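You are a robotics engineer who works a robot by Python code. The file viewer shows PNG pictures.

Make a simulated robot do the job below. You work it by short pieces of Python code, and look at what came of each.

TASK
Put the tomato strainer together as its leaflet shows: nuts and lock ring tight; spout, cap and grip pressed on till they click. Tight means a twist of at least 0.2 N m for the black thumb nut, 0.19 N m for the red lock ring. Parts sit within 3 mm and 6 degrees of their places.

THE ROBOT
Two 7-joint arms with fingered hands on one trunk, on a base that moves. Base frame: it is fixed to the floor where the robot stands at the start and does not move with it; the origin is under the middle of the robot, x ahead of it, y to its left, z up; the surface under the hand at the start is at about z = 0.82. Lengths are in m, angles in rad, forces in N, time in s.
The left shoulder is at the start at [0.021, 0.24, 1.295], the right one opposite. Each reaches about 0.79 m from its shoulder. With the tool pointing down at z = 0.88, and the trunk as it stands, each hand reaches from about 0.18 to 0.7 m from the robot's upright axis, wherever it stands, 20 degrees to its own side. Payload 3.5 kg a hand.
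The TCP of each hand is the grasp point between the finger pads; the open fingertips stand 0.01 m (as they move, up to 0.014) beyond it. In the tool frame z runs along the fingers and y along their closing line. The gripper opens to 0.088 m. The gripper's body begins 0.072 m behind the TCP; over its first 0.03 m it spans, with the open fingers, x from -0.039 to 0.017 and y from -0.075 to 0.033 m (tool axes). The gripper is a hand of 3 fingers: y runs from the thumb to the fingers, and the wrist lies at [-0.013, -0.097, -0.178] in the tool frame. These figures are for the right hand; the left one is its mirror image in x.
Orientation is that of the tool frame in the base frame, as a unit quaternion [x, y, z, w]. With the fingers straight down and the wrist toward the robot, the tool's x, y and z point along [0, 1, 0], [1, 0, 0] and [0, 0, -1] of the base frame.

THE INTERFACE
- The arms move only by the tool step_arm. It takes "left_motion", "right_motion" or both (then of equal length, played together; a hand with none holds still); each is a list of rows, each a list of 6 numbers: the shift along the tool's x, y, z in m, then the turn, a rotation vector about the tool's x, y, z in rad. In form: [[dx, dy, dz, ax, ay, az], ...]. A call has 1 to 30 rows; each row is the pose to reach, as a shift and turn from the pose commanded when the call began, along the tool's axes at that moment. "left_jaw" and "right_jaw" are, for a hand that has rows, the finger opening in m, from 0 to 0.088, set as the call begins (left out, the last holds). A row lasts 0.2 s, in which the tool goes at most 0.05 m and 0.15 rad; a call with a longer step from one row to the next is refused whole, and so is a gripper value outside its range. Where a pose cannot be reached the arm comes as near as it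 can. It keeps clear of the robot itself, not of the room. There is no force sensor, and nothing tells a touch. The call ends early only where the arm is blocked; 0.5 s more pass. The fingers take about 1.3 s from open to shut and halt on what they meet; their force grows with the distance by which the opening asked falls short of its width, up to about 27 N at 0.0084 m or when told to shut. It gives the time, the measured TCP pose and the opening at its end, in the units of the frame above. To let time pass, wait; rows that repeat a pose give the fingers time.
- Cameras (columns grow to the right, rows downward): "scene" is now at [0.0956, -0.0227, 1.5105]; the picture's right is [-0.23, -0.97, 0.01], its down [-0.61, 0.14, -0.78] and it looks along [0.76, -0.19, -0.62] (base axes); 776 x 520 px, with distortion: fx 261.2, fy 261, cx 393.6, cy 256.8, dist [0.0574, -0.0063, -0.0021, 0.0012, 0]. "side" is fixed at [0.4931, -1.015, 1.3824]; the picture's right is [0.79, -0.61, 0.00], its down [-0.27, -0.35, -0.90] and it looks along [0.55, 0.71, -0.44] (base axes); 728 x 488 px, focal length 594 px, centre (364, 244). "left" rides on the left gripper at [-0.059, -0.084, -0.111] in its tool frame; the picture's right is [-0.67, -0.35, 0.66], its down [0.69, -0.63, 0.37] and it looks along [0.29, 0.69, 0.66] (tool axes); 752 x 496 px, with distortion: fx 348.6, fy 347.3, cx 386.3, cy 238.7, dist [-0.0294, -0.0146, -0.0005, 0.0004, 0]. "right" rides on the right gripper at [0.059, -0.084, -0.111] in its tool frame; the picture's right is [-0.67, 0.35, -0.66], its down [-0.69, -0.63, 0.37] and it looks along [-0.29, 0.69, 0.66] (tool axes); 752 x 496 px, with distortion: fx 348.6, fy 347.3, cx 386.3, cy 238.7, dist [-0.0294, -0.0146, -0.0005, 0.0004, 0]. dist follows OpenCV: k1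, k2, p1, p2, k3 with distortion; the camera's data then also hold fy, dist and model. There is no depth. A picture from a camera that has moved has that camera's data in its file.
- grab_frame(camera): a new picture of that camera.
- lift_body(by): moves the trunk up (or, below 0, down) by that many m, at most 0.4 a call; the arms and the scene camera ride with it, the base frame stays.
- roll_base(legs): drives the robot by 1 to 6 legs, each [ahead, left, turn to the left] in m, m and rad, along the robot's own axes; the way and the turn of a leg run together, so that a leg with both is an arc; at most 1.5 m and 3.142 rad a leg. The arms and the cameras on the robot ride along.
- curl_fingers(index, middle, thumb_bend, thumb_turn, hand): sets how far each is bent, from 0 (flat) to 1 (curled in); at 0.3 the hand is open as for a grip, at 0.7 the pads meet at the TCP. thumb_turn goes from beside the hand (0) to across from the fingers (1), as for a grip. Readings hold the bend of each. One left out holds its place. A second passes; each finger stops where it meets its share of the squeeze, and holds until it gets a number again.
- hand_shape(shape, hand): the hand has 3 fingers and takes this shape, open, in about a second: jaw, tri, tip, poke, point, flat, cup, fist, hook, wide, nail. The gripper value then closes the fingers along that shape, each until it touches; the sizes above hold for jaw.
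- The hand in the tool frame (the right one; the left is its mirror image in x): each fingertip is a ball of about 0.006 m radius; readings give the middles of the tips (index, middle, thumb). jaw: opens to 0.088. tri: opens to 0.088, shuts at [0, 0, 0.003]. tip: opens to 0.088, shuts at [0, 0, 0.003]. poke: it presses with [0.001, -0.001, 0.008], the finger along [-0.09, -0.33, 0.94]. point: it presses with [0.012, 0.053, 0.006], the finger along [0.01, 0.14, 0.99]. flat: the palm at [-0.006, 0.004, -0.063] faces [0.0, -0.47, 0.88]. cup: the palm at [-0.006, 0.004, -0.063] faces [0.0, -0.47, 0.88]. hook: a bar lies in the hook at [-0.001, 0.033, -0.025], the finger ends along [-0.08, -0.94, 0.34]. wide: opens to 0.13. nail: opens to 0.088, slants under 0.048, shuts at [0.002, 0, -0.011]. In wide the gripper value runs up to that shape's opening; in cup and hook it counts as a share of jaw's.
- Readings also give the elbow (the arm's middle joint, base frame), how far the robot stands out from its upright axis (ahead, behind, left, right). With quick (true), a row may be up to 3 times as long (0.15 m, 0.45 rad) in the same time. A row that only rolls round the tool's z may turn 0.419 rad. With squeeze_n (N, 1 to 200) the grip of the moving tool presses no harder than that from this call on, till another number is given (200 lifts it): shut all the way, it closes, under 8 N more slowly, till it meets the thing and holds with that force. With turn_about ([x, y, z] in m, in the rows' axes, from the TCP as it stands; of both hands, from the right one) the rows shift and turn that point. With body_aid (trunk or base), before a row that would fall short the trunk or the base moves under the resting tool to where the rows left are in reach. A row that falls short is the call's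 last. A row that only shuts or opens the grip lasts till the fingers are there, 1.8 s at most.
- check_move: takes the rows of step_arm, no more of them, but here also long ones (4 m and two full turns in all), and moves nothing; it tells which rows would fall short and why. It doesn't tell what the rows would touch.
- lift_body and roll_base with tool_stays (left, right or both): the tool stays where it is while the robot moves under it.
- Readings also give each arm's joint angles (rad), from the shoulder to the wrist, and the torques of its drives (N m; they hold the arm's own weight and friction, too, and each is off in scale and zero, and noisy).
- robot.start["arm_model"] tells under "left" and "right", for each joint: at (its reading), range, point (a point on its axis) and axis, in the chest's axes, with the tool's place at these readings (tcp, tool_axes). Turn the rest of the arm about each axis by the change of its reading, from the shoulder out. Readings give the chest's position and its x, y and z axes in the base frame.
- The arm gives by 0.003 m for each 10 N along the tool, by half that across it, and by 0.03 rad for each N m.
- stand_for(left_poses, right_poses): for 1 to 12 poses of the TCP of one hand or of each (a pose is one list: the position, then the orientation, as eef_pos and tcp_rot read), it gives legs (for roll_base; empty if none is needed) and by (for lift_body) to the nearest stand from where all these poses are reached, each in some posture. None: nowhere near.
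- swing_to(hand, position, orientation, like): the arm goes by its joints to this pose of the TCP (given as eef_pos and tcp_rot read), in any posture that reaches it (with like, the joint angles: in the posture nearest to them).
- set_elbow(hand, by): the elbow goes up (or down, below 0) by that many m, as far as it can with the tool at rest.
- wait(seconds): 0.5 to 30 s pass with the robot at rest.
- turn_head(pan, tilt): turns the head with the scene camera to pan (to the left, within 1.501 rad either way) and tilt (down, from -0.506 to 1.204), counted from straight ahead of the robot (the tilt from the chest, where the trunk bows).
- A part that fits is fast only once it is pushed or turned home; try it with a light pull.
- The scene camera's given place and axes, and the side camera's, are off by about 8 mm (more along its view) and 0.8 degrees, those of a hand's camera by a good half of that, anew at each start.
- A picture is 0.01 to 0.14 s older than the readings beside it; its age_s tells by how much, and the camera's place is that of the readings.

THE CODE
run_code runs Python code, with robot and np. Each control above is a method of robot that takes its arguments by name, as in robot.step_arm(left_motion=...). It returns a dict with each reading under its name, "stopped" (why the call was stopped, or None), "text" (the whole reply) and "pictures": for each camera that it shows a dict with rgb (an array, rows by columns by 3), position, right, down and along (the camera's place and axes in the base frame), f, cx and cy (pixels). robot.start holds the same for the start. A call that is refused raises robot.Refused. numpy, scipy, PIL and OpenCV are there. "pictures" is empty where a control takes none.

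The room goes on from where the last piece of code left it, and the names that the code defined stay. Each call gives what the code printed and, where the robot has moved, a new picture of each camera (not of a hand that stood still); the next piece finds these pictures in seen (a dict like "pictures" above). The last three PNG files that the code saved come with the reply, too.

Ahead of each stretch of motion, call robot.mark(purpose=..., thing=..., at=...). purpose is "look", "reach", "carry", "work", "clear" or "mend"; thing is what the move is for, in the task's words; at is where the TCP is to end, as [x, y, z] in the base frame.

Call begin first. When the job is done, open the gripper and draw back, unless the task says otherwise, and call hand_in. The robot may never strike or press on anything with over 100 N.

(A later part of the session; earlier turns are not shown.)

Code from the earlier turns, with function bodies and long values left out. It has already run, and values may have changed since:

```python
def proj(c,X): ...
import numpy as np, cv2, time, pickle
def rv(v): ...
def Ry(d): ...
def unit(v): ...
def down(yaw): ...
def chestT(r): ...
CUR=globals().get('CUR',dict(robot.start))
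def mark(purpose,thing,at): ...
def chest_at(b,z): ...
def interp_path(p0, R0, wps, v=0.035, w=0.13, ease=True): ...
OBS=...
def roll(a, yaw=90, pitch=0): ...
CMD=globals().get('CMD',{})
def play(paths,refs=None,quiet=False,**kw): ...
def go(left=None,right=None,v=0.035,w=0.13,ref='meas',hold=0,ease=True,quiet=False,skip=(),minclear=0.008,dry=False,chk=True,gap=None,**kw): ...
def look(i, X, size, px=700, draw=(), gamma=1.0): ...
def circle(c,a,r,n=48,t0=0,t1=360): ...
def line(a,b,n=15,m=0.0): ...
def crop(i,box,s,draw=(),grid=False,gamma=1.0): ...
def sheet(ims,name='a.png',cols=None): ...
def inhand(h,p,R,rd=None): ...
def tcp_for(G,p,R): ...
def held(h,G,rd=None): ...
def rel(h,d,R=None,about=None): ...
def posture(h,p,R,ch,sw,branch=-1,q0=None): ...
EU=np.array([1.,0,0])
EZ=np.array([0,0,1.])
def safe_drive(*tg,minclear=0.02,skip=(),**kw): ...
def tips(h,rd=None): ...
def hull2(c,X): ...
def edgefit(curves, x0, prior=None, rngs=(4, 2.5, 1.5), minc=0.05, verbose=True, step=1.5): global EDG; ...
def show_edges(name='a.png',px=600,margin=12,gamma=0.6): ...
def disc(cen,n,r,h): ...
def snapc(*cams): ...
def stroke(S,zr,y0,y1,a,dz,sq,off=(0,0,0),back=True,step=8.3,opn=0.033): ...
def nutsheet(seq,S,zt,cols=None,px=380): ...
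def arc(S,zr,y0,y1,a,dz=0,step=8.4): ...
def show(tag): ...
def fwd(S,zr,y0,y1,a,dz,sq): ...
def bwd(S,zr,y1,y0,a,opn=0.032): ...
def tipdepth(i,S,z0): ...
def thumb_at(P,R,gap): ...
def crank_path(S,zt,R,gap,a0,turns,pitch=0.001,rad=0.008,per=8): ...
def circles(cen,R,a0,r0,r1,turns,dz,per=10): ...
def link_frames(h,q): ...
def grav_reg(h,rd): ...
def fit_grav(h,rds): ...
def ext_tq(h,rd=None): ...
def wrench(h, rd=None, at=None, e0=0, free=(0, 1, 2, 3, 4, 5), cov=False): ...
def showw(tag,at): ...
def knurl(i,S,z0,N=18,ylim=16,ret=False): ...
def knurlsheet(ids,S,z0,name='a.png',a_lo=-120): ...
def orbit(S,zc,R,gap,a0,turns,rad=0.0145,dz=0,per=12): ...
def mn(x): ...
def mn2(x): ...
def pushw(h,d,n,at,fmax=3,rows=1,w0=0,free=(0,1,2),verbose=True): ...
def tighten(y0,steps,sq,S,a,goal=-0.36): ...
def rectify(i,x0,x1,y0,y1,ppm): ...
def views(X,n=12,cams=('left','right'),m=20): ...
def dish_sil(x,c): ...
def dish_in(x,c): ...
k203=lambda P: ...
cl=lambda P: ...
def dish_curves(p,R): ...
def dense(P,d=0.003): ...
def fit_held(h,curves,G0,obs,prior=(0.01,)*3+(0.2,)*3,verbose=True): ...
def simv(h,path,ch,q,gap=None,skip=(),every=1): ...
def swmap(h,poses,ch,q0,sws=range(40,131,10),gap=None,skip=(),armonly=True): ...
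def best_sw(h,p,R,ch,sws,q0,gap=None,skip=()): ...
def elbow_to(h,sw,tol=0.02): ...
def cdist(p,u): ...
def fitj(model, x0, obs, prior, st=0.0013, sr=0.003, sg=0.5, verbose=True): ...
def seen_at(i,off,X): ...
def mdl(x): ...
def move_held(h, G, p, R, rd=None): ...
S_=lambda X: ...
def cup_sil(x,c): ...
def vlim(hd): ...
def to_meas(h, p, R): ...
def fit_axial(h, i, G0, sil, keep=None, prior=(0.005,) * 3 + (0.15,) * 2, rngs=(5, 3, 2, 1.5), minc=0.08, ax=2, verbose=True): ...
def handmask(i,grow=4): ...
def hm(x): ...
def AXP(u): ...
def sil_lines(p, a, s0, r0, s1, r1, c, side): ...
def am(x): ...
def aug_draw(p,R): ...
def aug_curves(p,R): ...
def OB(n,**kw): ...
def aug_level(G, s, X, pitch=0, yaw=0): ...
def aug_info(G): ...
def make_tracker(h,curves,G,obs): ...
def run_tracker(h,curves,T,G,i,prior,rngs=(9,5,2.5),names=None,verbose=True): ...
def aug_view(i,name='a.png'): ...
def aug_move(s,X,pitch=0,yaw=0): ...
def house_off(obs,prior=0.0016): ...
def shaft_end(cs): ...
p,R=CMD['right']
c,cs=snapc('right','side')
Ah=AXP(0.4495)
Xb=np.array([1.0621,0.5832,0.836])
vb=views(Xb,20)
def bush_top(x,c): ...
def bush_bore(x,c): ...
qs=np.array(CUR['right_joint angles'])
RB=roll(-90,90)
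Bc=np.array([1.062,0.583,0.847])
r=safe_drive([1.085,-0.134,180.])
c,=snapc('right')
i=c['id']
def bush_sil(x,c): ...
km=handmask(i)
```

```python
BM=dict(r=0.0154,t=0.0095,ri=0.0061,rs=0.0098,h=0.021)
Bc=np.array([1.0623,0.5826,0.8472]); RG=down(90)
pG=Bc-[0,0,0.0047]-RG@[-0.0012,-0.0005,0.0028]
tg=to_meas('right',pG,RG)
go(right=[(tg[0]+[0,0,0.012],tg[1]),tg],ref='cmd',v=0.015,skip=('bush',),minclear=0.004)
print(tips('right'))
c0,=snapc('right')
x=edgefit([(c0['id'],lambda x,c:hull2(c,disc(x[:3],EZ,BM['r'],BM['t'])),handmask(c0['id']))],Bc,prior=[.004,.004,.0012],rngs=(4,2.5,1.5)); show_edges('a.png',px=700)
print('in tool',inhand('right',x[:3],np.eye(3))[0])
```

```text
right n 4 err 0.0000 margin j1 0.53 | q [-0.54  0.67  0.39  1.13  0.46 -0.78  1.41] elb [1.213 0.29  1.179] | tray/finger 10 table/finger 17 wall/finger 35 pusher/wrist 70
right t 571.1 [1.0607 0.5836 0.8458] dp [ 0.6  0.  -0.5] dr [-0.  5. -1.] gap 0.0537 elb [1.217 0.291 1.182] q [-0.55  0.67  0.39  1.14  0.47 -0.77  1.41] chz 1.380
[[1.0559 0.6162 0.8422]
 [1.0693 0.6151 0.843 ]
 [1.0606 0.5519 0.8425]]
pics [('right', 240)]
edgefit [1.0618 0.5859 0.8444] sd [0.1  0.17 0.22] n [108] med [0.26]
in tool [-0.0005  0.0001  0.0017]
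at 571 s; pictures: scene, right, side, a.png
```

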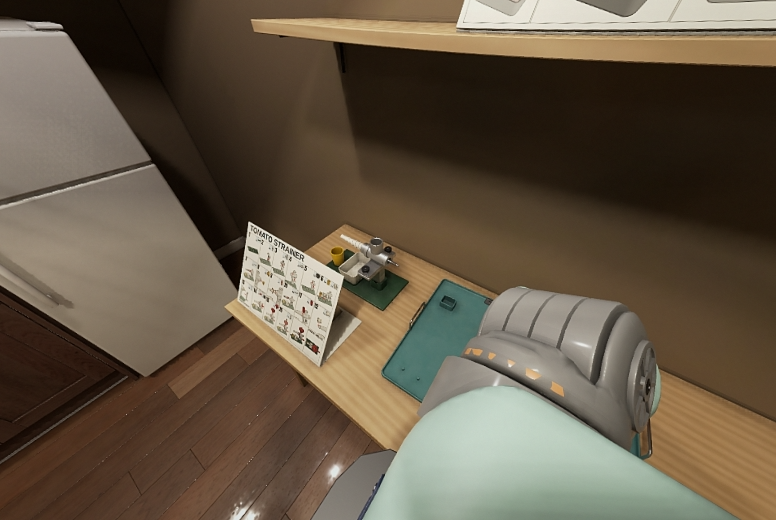

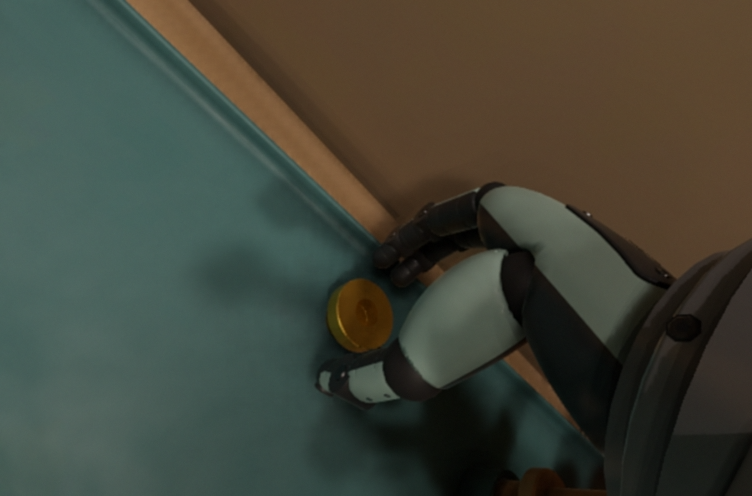

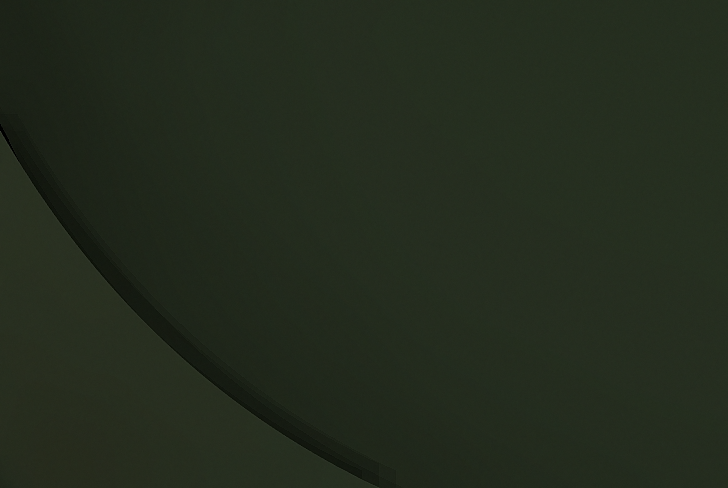

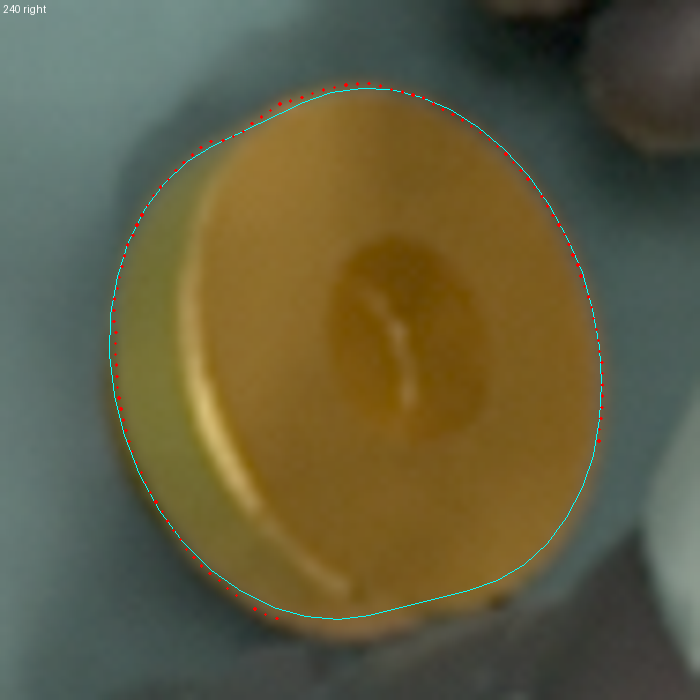

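```python
i=c0['id']; kk=lambda P:~((P[:,1]>346)&(P[:,0]>368))
def rdisc(cen,n,r,h,ch=0.0007): n=unit(n); return np.r_[disc(cen,n,r-ch,h),disc(np.array(cen)-n*ch,n,r,h-2*ch)]
x=edgefit([(i,lambda x,c:hull2(c,rdisc(x[:3],EZ,x[4],x[3])),kk),(i,lambda x,c:proj(c,circle(x[:3],EZ,x[5])),None)],[*Bc,0.009,0.0155,0.0061],prior=[.004,.004,.004,0.002,0.0001,0.001],rngs=(4,2.5,1.5),minc=0.03); show_edges('a.png',px=700)
print('in tool',inhand('right',x[:3],np.eye(3))[0])
x2=edgefit([(j,f,None) for j in (115,239) for f in (lambda x,c:hull2(c,rdisc(x[:3],EZ,x[4],x[3])),lambda x,c:proj(c,circle(x[:3],EZ,x[5])))],[*Bc,0.009,0.0155,0.0061],prior=[.004,.004,.004,0.002,0.002,0.001],rngs=(3,2,1.5),minc=0.03)
```

```text
edgefit [1.0593 0.5819 0.8493 0.008  0.0156 0.0061] sd [0.57 0.8  1.11 0.14 0.15 0.07] n [137, 46] med [0.13, 0.22]
in tool [ 0.0019 -0.0039 -0.0032]
edgefit [1.0621 0.5834 0.8471 0.0101 0.0156 0.0062] sd [0.01 0.04 0.12 0.1  0.02 0.01] n [299, 124, 121, 22] med [0.37, 0.18, 0.56, 0.72]
at 571 s; pictures: a.png
```

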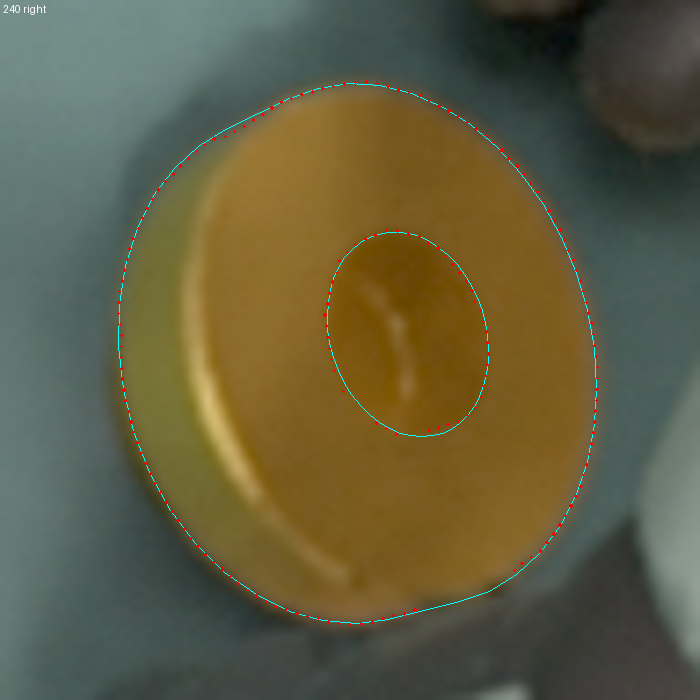

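```python
BM.update(r=0.0156,t=0.0085)
tg=rel('right',[-0.0012,-0.001,-0.0003])
play({'right':[tg]},quiet=True)
play({'right':[tg]*2},quiet=True,right_jaw=0.0,squeeze_n=10); print(CUR['right_fingertips'],CUR['right_finger_gap'],np.round(wrench('right',free=(0,1,2))[:3],1))
del OBS['bush']; mark('carry','brass bushing',AXP(0.678))
p,R=CMD['right']; play({'right':[(p+[0,0,d],R) for d in (0.004,0.012,0.025,0.04)]},quiet=True)
c,=snapc('right'); print(CUR['right_fingertips'],CUR['right_finger_gap'])
Gb=(np.array([-0.001,-0.0005,-0.001]),down(90).T)
bushS=[lambda p,R,c:hull2(c,rdisc(p,R[:,2],BM['r'],BM['t'])),lambda p,R,c:proj(c,circle(p,R[:,2],BM['ri']))]
Gb=fit_axial('right',c['id'],Gb,bushS,handmask(c['id'],1),prior=(0.0015,0.001,0.003,0.1,0.1),minc=0.03,rngs=(4,2.5,1.5)); show_edges('a.png',px=800,margin=25)
```

```text
[[0.0049, 0.0171, 0.0044], [-0.0108, 0.0177, 0.0034], [-0.0004, -0.0208, 0.0033]] 0.0247 [ 0.1 -0.2  1.6]
pics [('right', 241)]
[[0.0053, 0.0174, 0.002], [-0.0108, 0.0177, 0.0034], [0.0001, -0.021, 0.0021]] 0.0252
edgefit [ 0.0012 -0.0024 -0.0016  0.0158 -0.0112] sd [ 0.18  0.29  0.4  14.29  9.23] n [38, 43] med [0.18, 0.13]
in hand [ 0.0002 -0.0029 -0.0026] world [1.0617 0.5804 0.8889] axis [-0.011 -0.019  1.   ]
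at 575 s; pictures: scene, right, side, a.png
```

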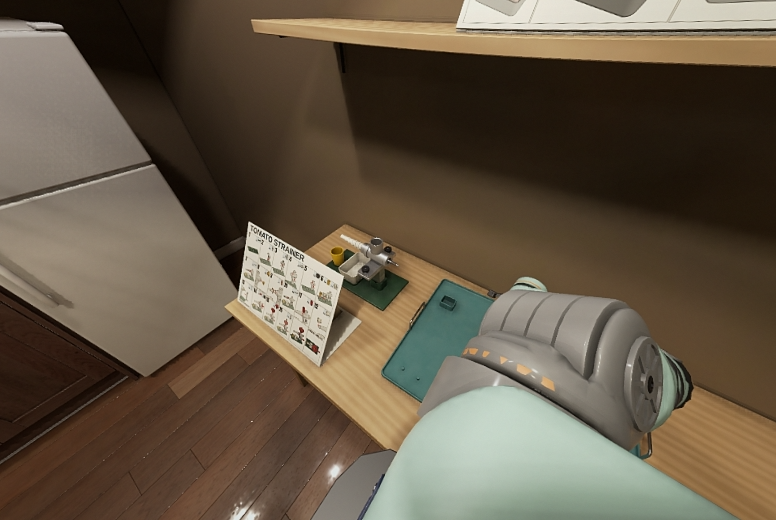

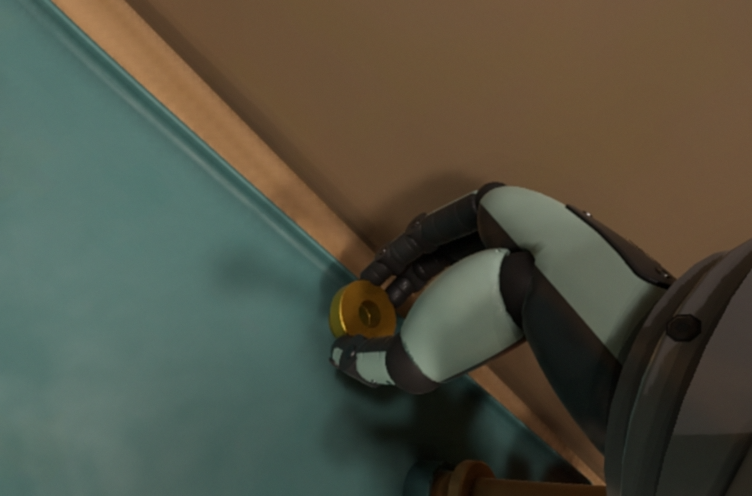

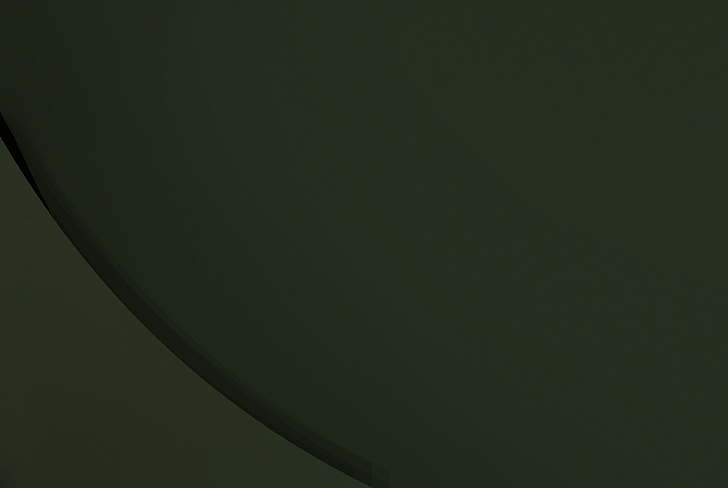

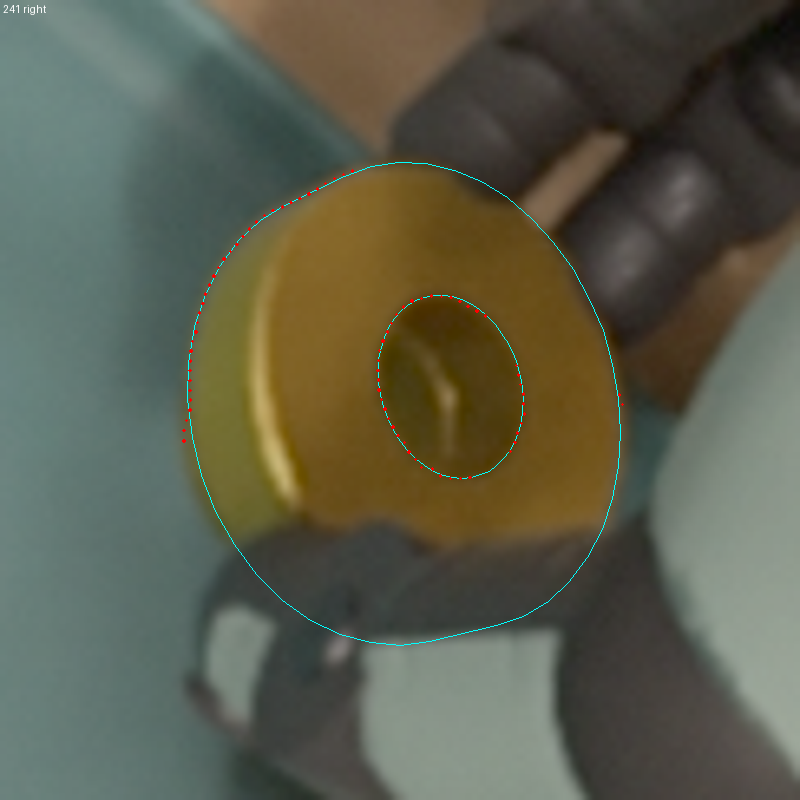

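```python
BM.update(r=0.016,ri=0.0063); Gb=(np.array([-0.0013,-0.0009,0.0001]),Gb[1])
p,R=CMD['right']
go(right=[(np.array([0.90,0.50,0.96]),roll(-22,90))],ref='cmd')
r=safe_drive([1.148,-0.138,180.]); assert not r['stopped']
Rb=Ry(90)  # bushing z (flange side) along +U
tg=tcp_for(Gb,AXP(0.711+0.021+0.012)-[0,0,0.001],Rb); print(tg)
paths=go(right=[(tg[0]+[0.03,0,0],tg[1]),tg],ref='cmd',dry=True)
_=simv('right',paths['right'],chestT(CUR),np.array(CUR['right_joint angles']),every=2)
```

```text
right n 7 err 0.0000 margin j1 0.51 | q [-0.55  0.52  0.5   1.77  0.5  -1.11  1.71] elb [1.223 0.257 1.158] | wall/finger 49 tray/finger 55 table/finger 62 pusher/palm 86
right t 576.7 [0.9001 0.503  0.9643] dp [0.1 3.  4.3] dr [ 5.  5. -2.] gap 0.0249 elb [1.226 0.258 1.163] q [-0.56  0.54  0.51  1.78  0.51 -1.11  1.72] chz 1.378
drive left table/thumb 632 wallR/upper 641 leaflet/finger 643
drive right holder/finger 109 handleL/thumb 122 wall/finger 125
base margin 0.010
base [  1.1502  -0.1346 179.9174]
(array([0.7441, 0.4459, 0.9908]), array([[ 0.0112, -0.0158, -0.9998],
       [ 0.0001,  0.9999, -0.0158],
       [ 0.9999,  0.0001,  0.0112]]))
right n 11 err 0.0000 margin j1 0.60 | q [-0.02  0.22  0.57  1.15  0.05  0.37  1.55] elb [1.13  0.187 1.09 ] | shaft/thumb 27 hTube/finger 66 handleL/palm 86 postP/finger 96
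0 [0.954 0.5   0.965] e 0.000 [-0.55  0.51  0.51  1.78  0.48 -1.04  1.72] m j1 0.60 sw 60 holder/finger 118 wall/finger 124
2 [0.912 0.488 0.971] e 0.000 [-0.51  0.43  0.51  1.74  0.37 -0.76  1.72] m j1 0.65 sw 54 holder/finger 108 tray/finger 129
4 [0.871 0.475 0.977] e 0.000 [-0.42  0.34  0.52  1.66  0.25 -0.46  1.71] m j1 0.73 sw 45 handleL/finger 111 holder/finger 111
6 [0.829 0.463 0.983] e 0.000 [-0.31  0.26  0.54  1.52  0.15 -0.13  1.67] m j2 0.66 sw 36 handleL/finger 95 shaft/thumb 109
8 [0.787 0.45  0.989] e 0.000 [-0.17  0.21  0.56  1.32  0.08  0.24  1.6 ] m j2 0.61 sw 27 shaft/thumb 68 handleL/finger 96
10 [0.744 0.446 0.991] e 0.000 [-0.02  0.22  0.57  1.15  0.05  0.37  1.55] m j2 0.62 sw 18 shaft/thumb 27 hTube/finger 66
at 578 s; pictures: scene, right, left, side
```

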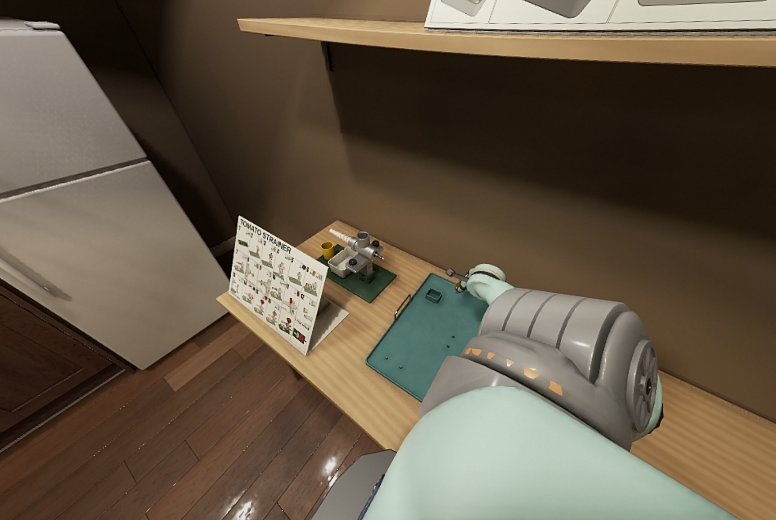

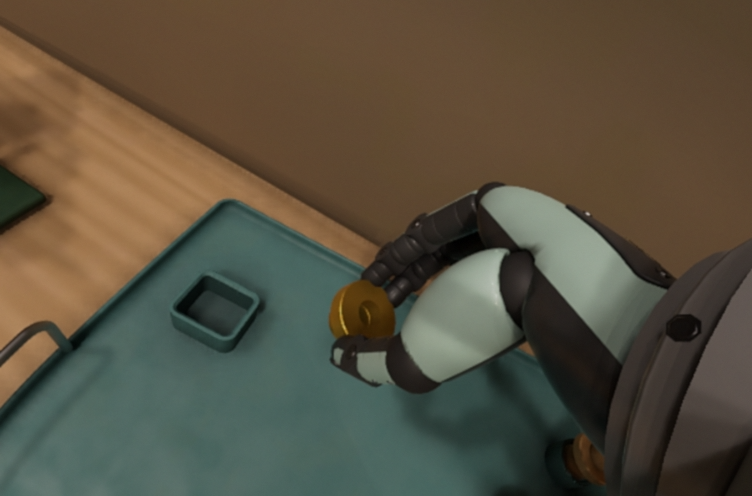

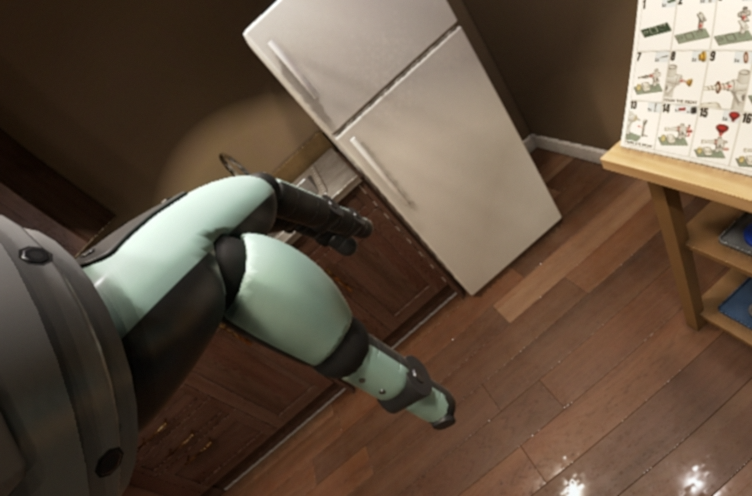

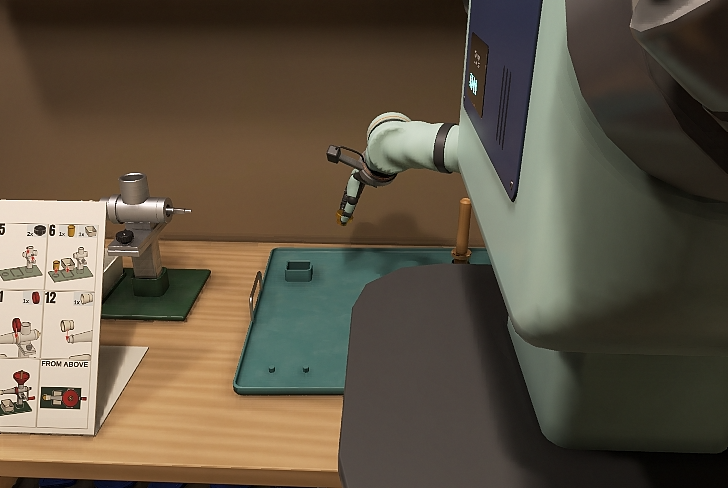

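```python
go(right=[(tg[0]+[0.03,0,0],tg[1]),tg],ref='cmd')
c,cs=snapc('right','side'); print(CUR['right_fingertips'])
def bush_draw(p,R): a=R[:,2]; return np.vstack([circle(p,a,BM['r'],36),circle(p-a*BM['t'],a,BM['r'],36),circle(p-a*BM['h'],a,BM['rs'],24),circle(p,a,BM['ri'],16)])
dr=[bush_draw(*held('right',Gb)),np.r_[line(AXP(0.67),AXP(0.71),9),circle(AXP(0.6694),EU,0.0104,24),circle(AXP(0.6694),EU,0.0227,36)]]
sheet([look(c,AXP(0.71),0.10,950,draw=dr,gamma=0.7),look(cs,AXP(0.71),0.12,950,draw=dr,gamma=0.7)],'a.png')
```

```text
right n 11 err 0.0000 margin j1 0.60 | q [-0.02  0.22  0.57  1.15  0.05  0.37  1.55] elb [1.13  0.187 1.09 ] | shaft/thumb 27 hTube/finger 66 handleL/palm 86 postP/finger 96
right t 581.4 [0.7411 0.4462 0.9918] dp [-3.   0.3  1. ] dr [-5. -9.  2.] gap 0.0249 elb [1.13  0.187 1.092] q [-0.05  0.23  0.55  1.19  0.13  0.34  1.51] chz 1.381
pics [('right', 242), ('side', 243)]
[[0.0053, 0.0174, 0.002], [-0.0084, 0.0161, 0.003], [0.0001, -0.021, 0.0021]]
at 581 s; pictures: scene, right, left, side, a.png
```

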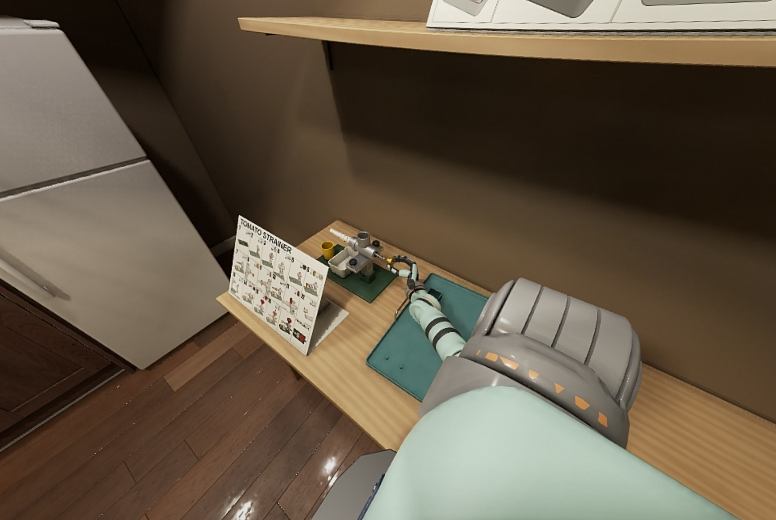

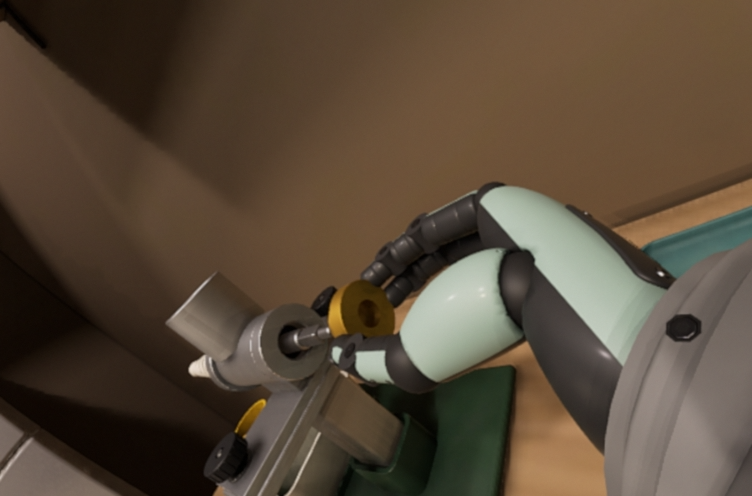

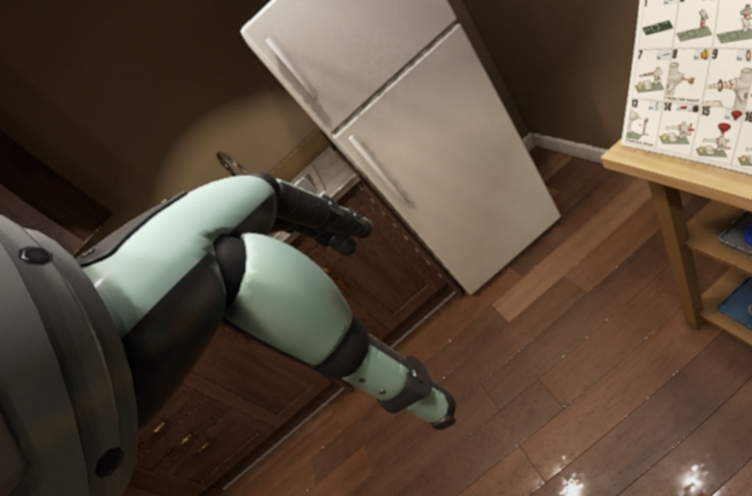

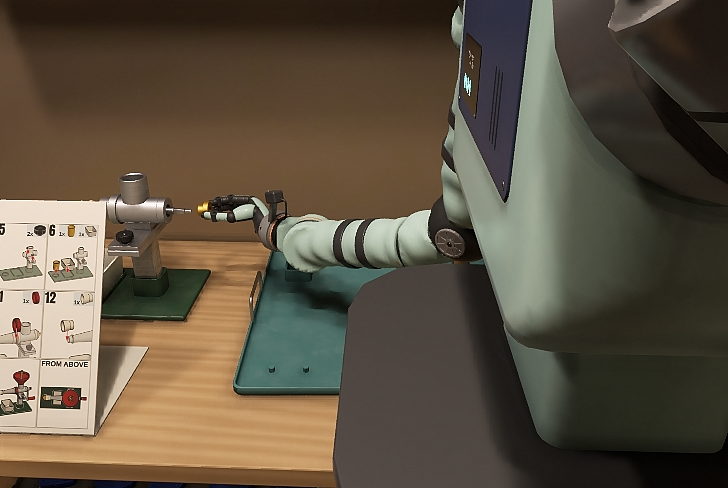

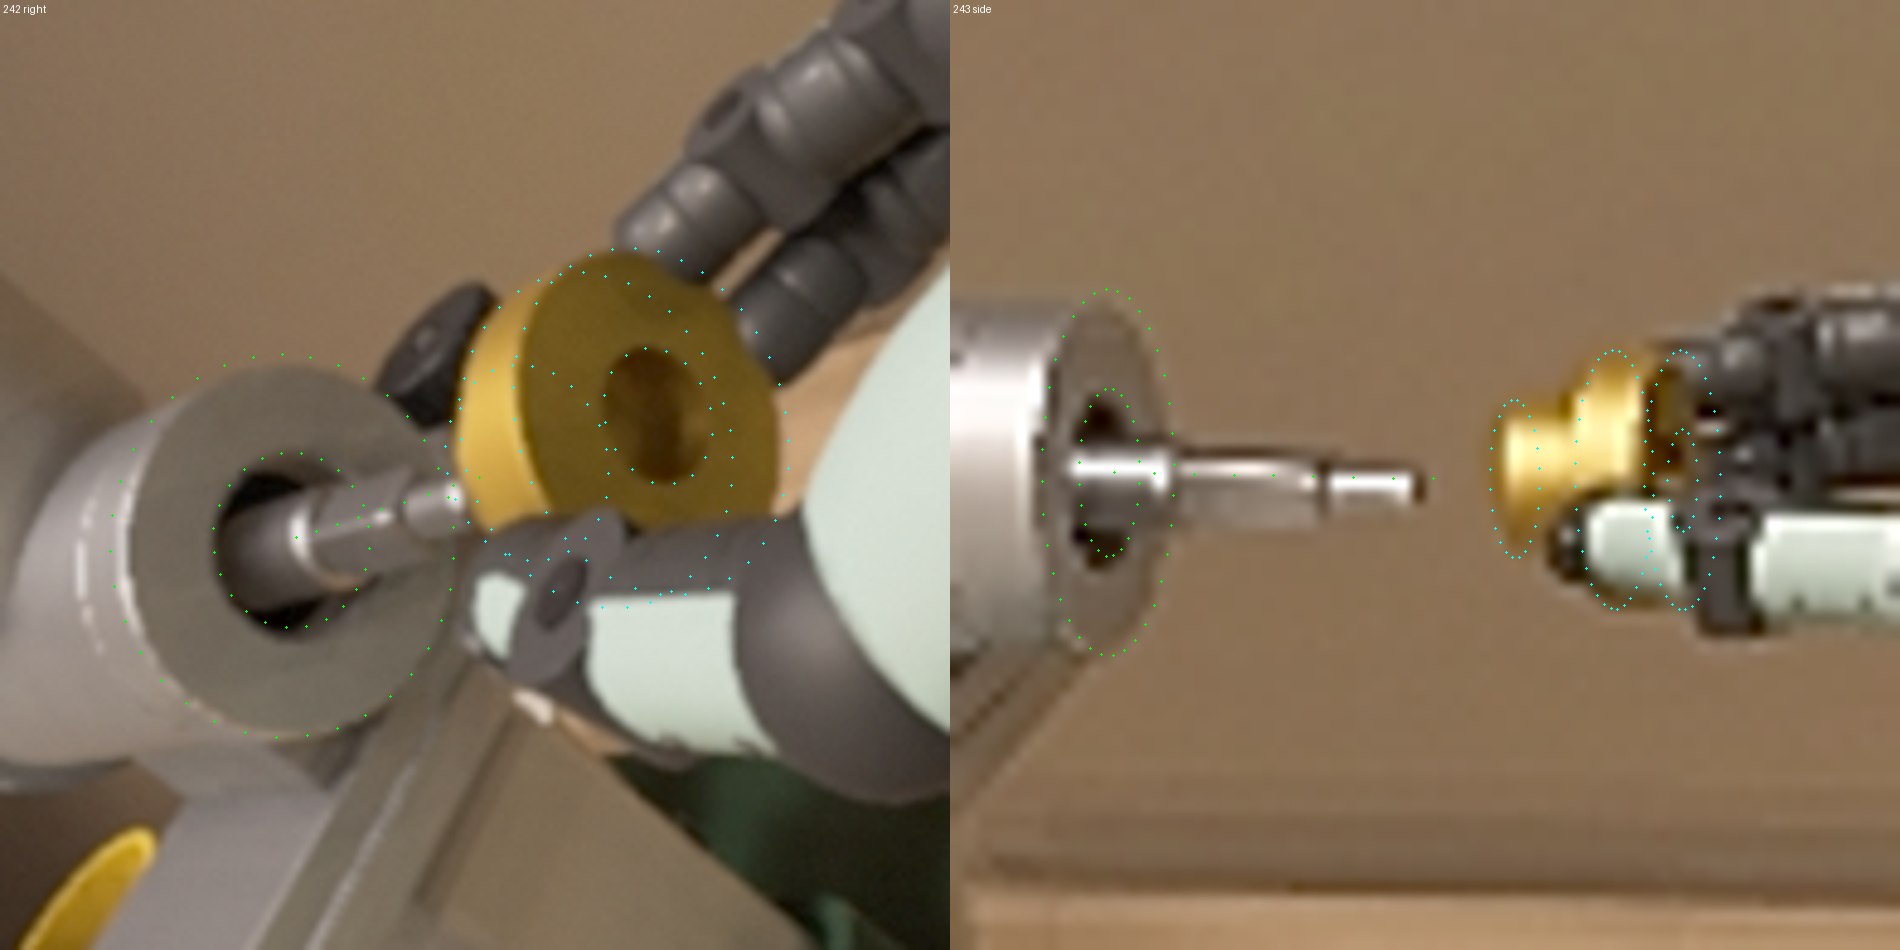

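```python
obs=OB('a',rf=[(290,366),(200,385),(140,465),(128,560),(160,670),(230,728),(290,738),(370,712),(435,630),(370,385),(1105,297),(1105,653),(1045,470),(1168,420)],
 rh=[(290,456),(235,480),(214,545),(240,615),(295,642),(345,622),(1103,395),(1103,567)],
 s1=[(265,500),(295,488),(1140,440)],s2=[(275,610),(320,595),(1140,535)],se=[(293,520),(300,570),(1168,470)],p1=[(430,483),(1370,463)],p2=[(440,540),(1370,512)],pe=[(1424,487)],
 bt=[(620,252),(560,280),(522,360),(525,450),(545,505),(780,450),(765,370),(700,283),(1645,420)],bb=[(650,348),(608,380),(606,430),(640,477),(670,484),(705,455),(708,400),(685,360)],
 bu=[(458,390),(456,450),(475,520),(490,315),(1575,420)],f1=[(1620,347)],e1=[(1540,400)],e2=[(1520,552)],ee=[(1497,470)])
def side_up(p,a,s0,r0,s1,r1,c,up):
    A=sil_lines(p,a,s0,r0,s1,r1,c,1); B=sil_lines(p,a,s0,r0,s1,r1,c,-1)
    return A if (proj(c,A)[:,1].mean()<proj(c,B)[:,1].mean())==up else B
def bm(x):
    H=AXP(0.6694); C=lambda c,a,r:cl(circle(c,a,r,60))
    S=H+[0,x[0],x[1]]; sa=unit([1,x[2],x[3]]); B=x[4:7]; ba=unit([1,x[7],x[8]])
    return dict(rf=C(H,EU,x[9]),rh=C(H,EU,x[10]),s1=lambda c:side_up(S,sa,-0.01,x[11],0.015,x[11],c,True),s2=lambda c:side_up(S,sa,-0.01,x[11],0.015,x[11],c,False),se=C(S+sa*x[12],sa,x[11]),
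      p1=lambda c:side_up(S,sa,0.02,x[13],0.045,x[13],c,True),p2=lambda c:side_up(S,sa,0.02,x[13],0.045,x[13],c,False),pe=C(S+sa*x[14],sa,x[13]*0.8),
      bt=C(B,ba,x[15]-0.0004),bb=C(B,ba,x[16]),bu=C(B-ba*x[17],ba,x[15]),f1=lambda c:side_up(B,ba,0,x[15],-0.01,x[15],c,True),
      e1=lambda c:side_up(B,ba,-0.008,x[18],-0.025,x[18],c,True),e2=lambda c:side_up(B,ba,-0.008,x[18],-0.025,x[18],c,False),ee=C(B-ba*x[19],ba,x[18]-0.0005))
pB,RB_=held('right',Gb)
x0=np.r_[0,-0.001,0,0,pB,RB_[1,2],RB_[2,2],0.022,0.0104,0.0055,0.009,0.003,0.04,0.016,0.0063,0.0085,0.0098,0.021]
pr=np.r_[.001,.001,.015,.015,.003,.003,.003,.05,.05,.0005,.001,.001,.003,.001,.003,.0005,.0005,.001,.001,.002]
xB,off=fitj(bm,x0,obs,pr,st=0.0015); 
print('shaft end',AXP(0.6694)+[0,xB[0],xB[1]]+unit([1,xB[2],xB[3]])*xB[14],'bush end',xB[4:7]-unit([1,xB[7],xB[8]])*xB[19],'axis',xB[7:9])
```

```text
fit [ 0.0002 -0.0005 -0.0161 -0.0157  0.7411  0.4445  0.9922  0.0135 -0.0046  0.022   0.011   0.0065  0.0093  0.0031  0.04    0.0159  0.0064  0.0093  0.0095
  0.0202] sd [ 0.47  0.39 12.15 10.62  0.87  0.7   0.54 17.59 15.43  0.16  0.15  0.16  0.94  0.18  0.99  0.24  0.12  0.32  0.51  0.92] rms 0.43 max 1.4
{242: [0.4, -0.5, -0.9, -0.4, 1.0, -0.6], 243: [0.0, -0.0, -0.1, -0.4, -0.4, 0.1]}
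shaft end [0.7094 0.4445 0.9893] bush end [0.7209 0.4442 0.9923] axis [ 0.0135 -0.0046]
at 581 s; pictures: none, as the robot has not moved
```

```python
BM.update(r=0.0159,ri=0.0064,t=0.0092,h=0.0203,rs=0.0096)
def seen_inv(i,off,X): return seen_at(i,off,X)
ba=unit([1,xB[7],xB[8]]); pB,RB_=held('right',Gb); Rn=rv(np.cross(RB_[:,2],ba))@RB_
Gb=inhand('right',seen_at(242,off,xB[4:7]),Rn); print(Gb[0])
d=np.array([0,0.0003,-0.0029])
go(right=[rel('right',d+[-0.006,0,0]),rel('right',d+[-0.0205,0,0.0001])],ref='cmd',v=0.006,skip=('shaft',))
def bview(name='a.png',cen=0.70):
    c,cs=snapc('right','side'); dr=[bush_draw(*held('right',Gb)),np.r_[circle(AXP(0.6694),EU,0.011,24),circle(AXP(0.6694),EU,0.022,36)]]
    print('bush top',held('right',Gb)[0],CUR['right_fingertips'],np.round(wrench('right',free=(0,1,2))[:3],1))
    sheet([look(c,AXP(cen),0.08,950,draw=dr,gamma=0.7),look(cs,AXP(0.695),0.09,950,draw=[np.array([AXP(0.6787),AXP(0.698),AXP(0.7094)])],gamma=0.7)],name); return c,cs
c,cs=bview()
```

```text
[-0.0011 -0.0011  0.    ]
right n 5 err 0.0000 margin j2 0.63 | q [0.02 0.24 0.55 1.08 0.11 0.4  1.48] elb [1.11  0.194 1.094] | hTube/finger 45 postP/finger 75 handleL/palm 75 hNeck/finger 77
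right t 582.9 [0.7164 0.4456 0.988 ] dp [-7.2 -0.6  0. ] dr [-4. -8.  1.] gap 0.0245 elb [1.107 0.194 1.094] q [0.02 0.25 0.55 1.09 0.12 0.37 1.48] chz 1.381
pics [('right', 244), ('side', 245)]
bush top [0.7182 0.4456 0.9866] [[0.0053, 0.0174, 0.002], [-0.0095, 0.0164, 0.0035], [0.0001, -0.021, 0.0021]] [-1.5  1.8  0.5]
at 583 s; pictures: scene, right, side, a.png
```

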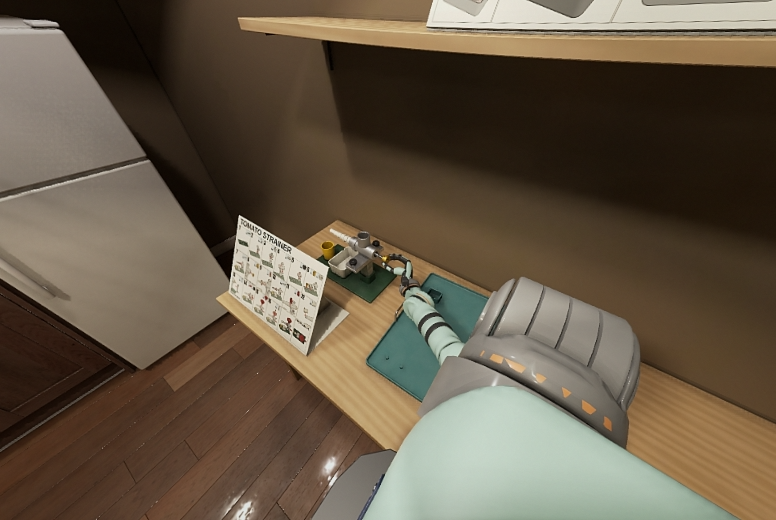

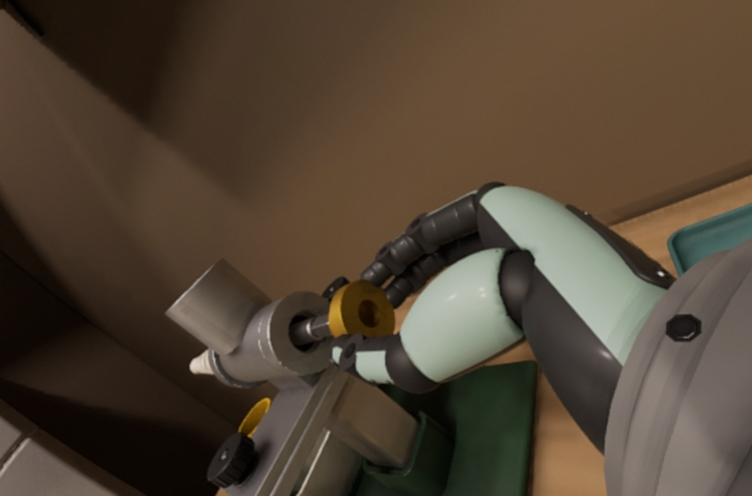

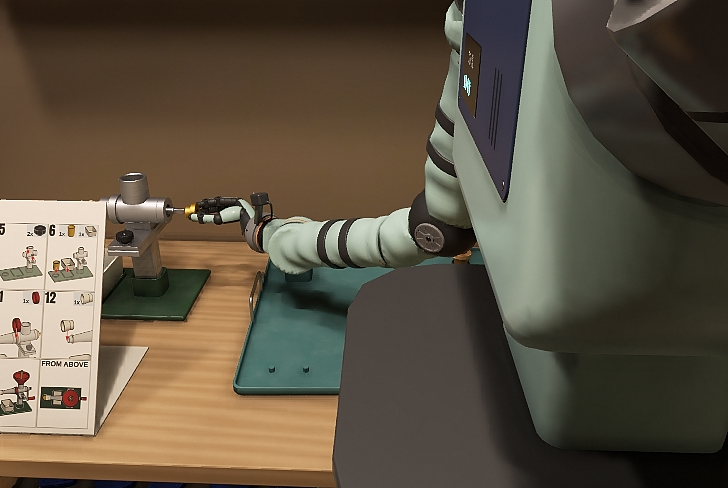

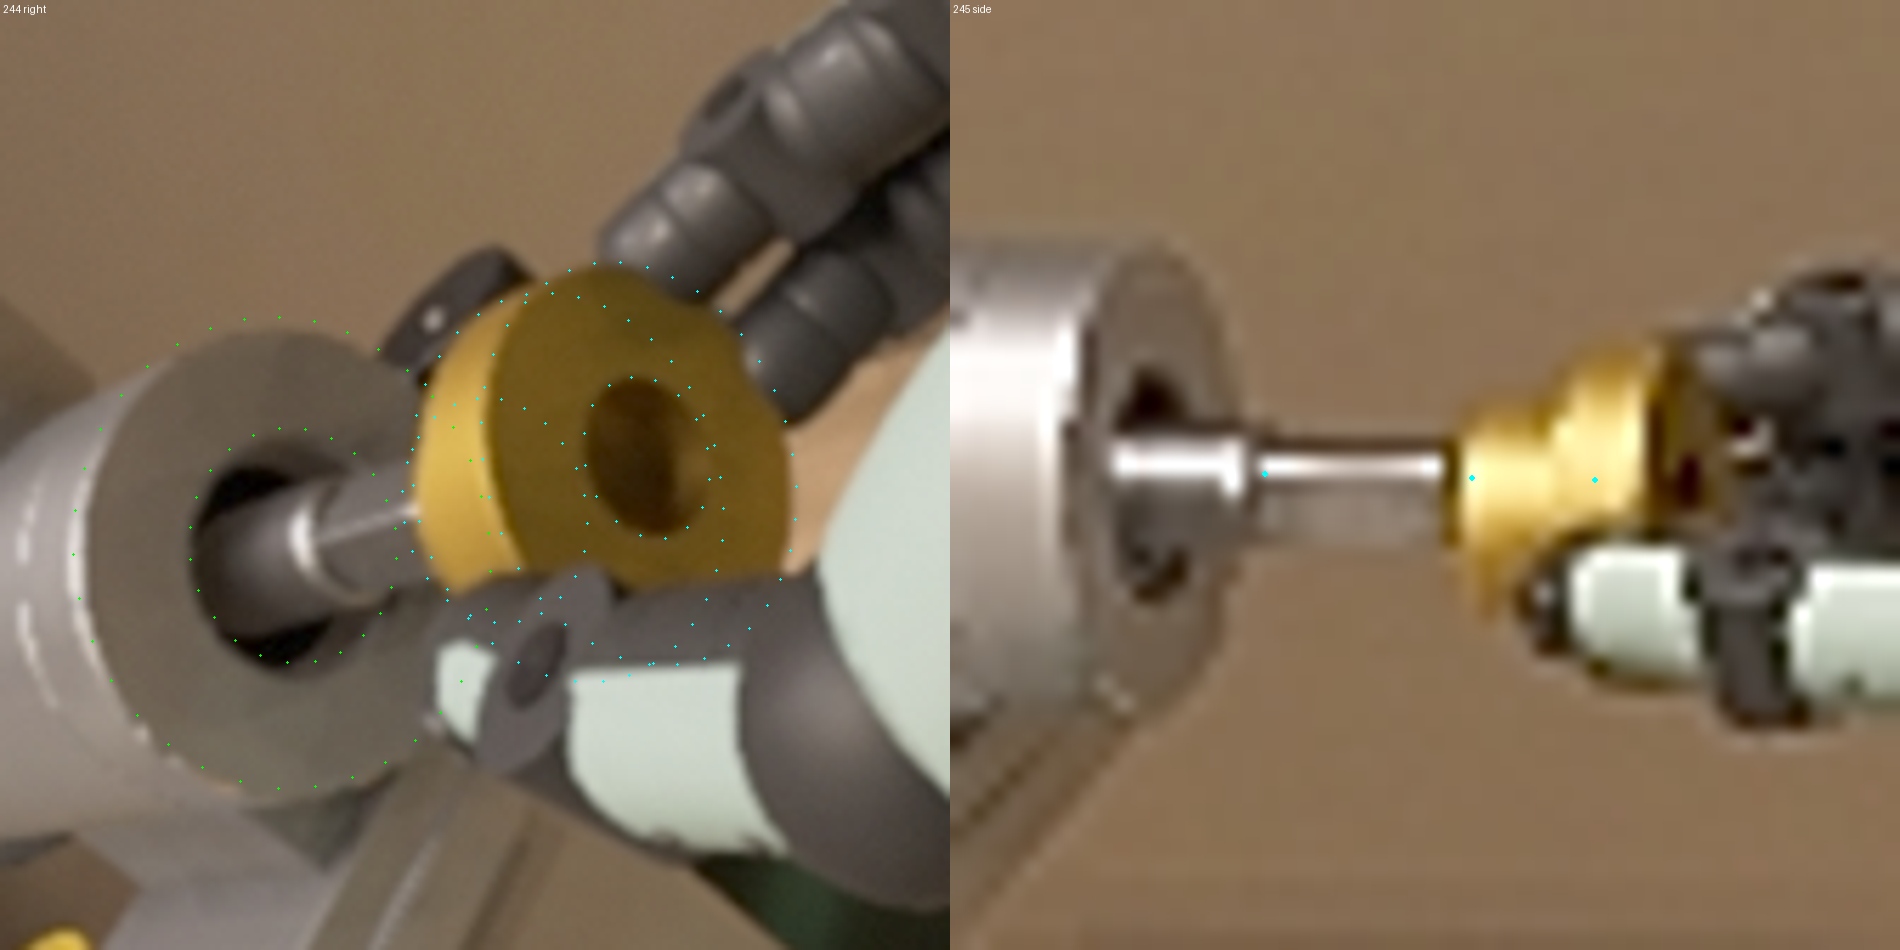

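```python
def bfit(obs):
    global xB,off
    pB,RB_=held('right',Gb); x0=xB.copy(); x0[4:7]=pB; x0[7:9]=RB_[1:,2]
    pr=np.r_[.0007,.0007,.012,.012,.003,.003,.003,.02,.02,.0002,.0002,.0002,.004,.0002,.004,.0002,.0002,.0003,.0003,.0005]
    xB,off=fitj(bm,x0,obs,pr,st=0.0015,verbose=False)
    E=xB[4:7]-unit([1,xB[7],xB[8]])*xB[19]; S=AXP(0.6694)+[0,xB[0],xB[1]]+np.array([1,xB[2],xB[3]])*(E[0]-0.6694)
    print('bush end',E,'axis',xB[7:9],'minus shaft',np.round((E-S)*1e3,1),'minus hole',np.round((E-AXP(E[0]))*1e3,1),'round end %.4f'%(0.6694+xB[12]),'shaft at hole',np.round(xB[:2]*1e3,1),xB[2:4])
obs=OB('a',rf=[(280,329),(170,362),(100,460),(86,560),(120,700),(200,783),(280,803),(380,775),(375,355),(1155,240),(1155,718),(1075,480),(1243,400)],
 rh=[(280,440),(215,472),(190,555),(220,640),(290,674),(345,655),(1150,368),(1150,603)],
 s1=[(250,500),(290,484),(1200,425)],s2=[(255,636),(320,612),(1210,552)],se=[(293,520),(303,575),(1247,470)],
 bt=[(605,264),(535,295),(492,380),(492,480),(520,560),(792,490),(775,400),(700,298),(1652,440)],bb=[(635,377),(590,412),(586,470),(620,523),(660,535),(700,505),(703,440),(675,392)],
 bu=[(422,410),(415,490),(440,572),(455,338),(1555,440)],f1=[(1620,343)],e1=[(1510,400)],e2=[(1495,612)],ee=[(1450,500)])
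bfit(obs)
```

```text
bush end [0.6984 0.4462 0.9877] axis [ 0.008  -0.0093] minus shaft [ 0.   1.6 -2.5] minus hole [ 0.   1.2 -2.8] round end 0.6797 shaft at hole [-0.1  0.3] [-0.0124 -0.0179]
at 583 s; pictures: none, as the robot has not moved
```

```python
d=np.array([0.0008,-0.0013,0.0021])
play({'right':[rel('right',d*0.5),rel('right',d),rel('right',d+[-0.003,0,0]),rel('right',d+[-0.007,0,0]),rel('right',d+[-0.012,0,0])]})
c,cs=bview(cen=0.69)
```

```text
right t 584.2 [0.7064 0.4445 0.9904] dp [-6.  -0.4  0.3] dr [-4. -8.  1.] gap 0.0245 elb [1.096 0.194 1.096] q [0.05 0.25 0.56 1.07 0.12 0.37 1.46] chz 1.381
pics [('right', 246), ('side', 247)]
bush top [0.7068 0.4434 0.9877] [[0.0053, 0.0174, 0.002], [-0.0095, 0.0164, 0.0035], [0.0001, -0.021, 0.0021]] [-0.6  0.5  0.6]
at 584 s; pictures: scene, right, side, a.png
```

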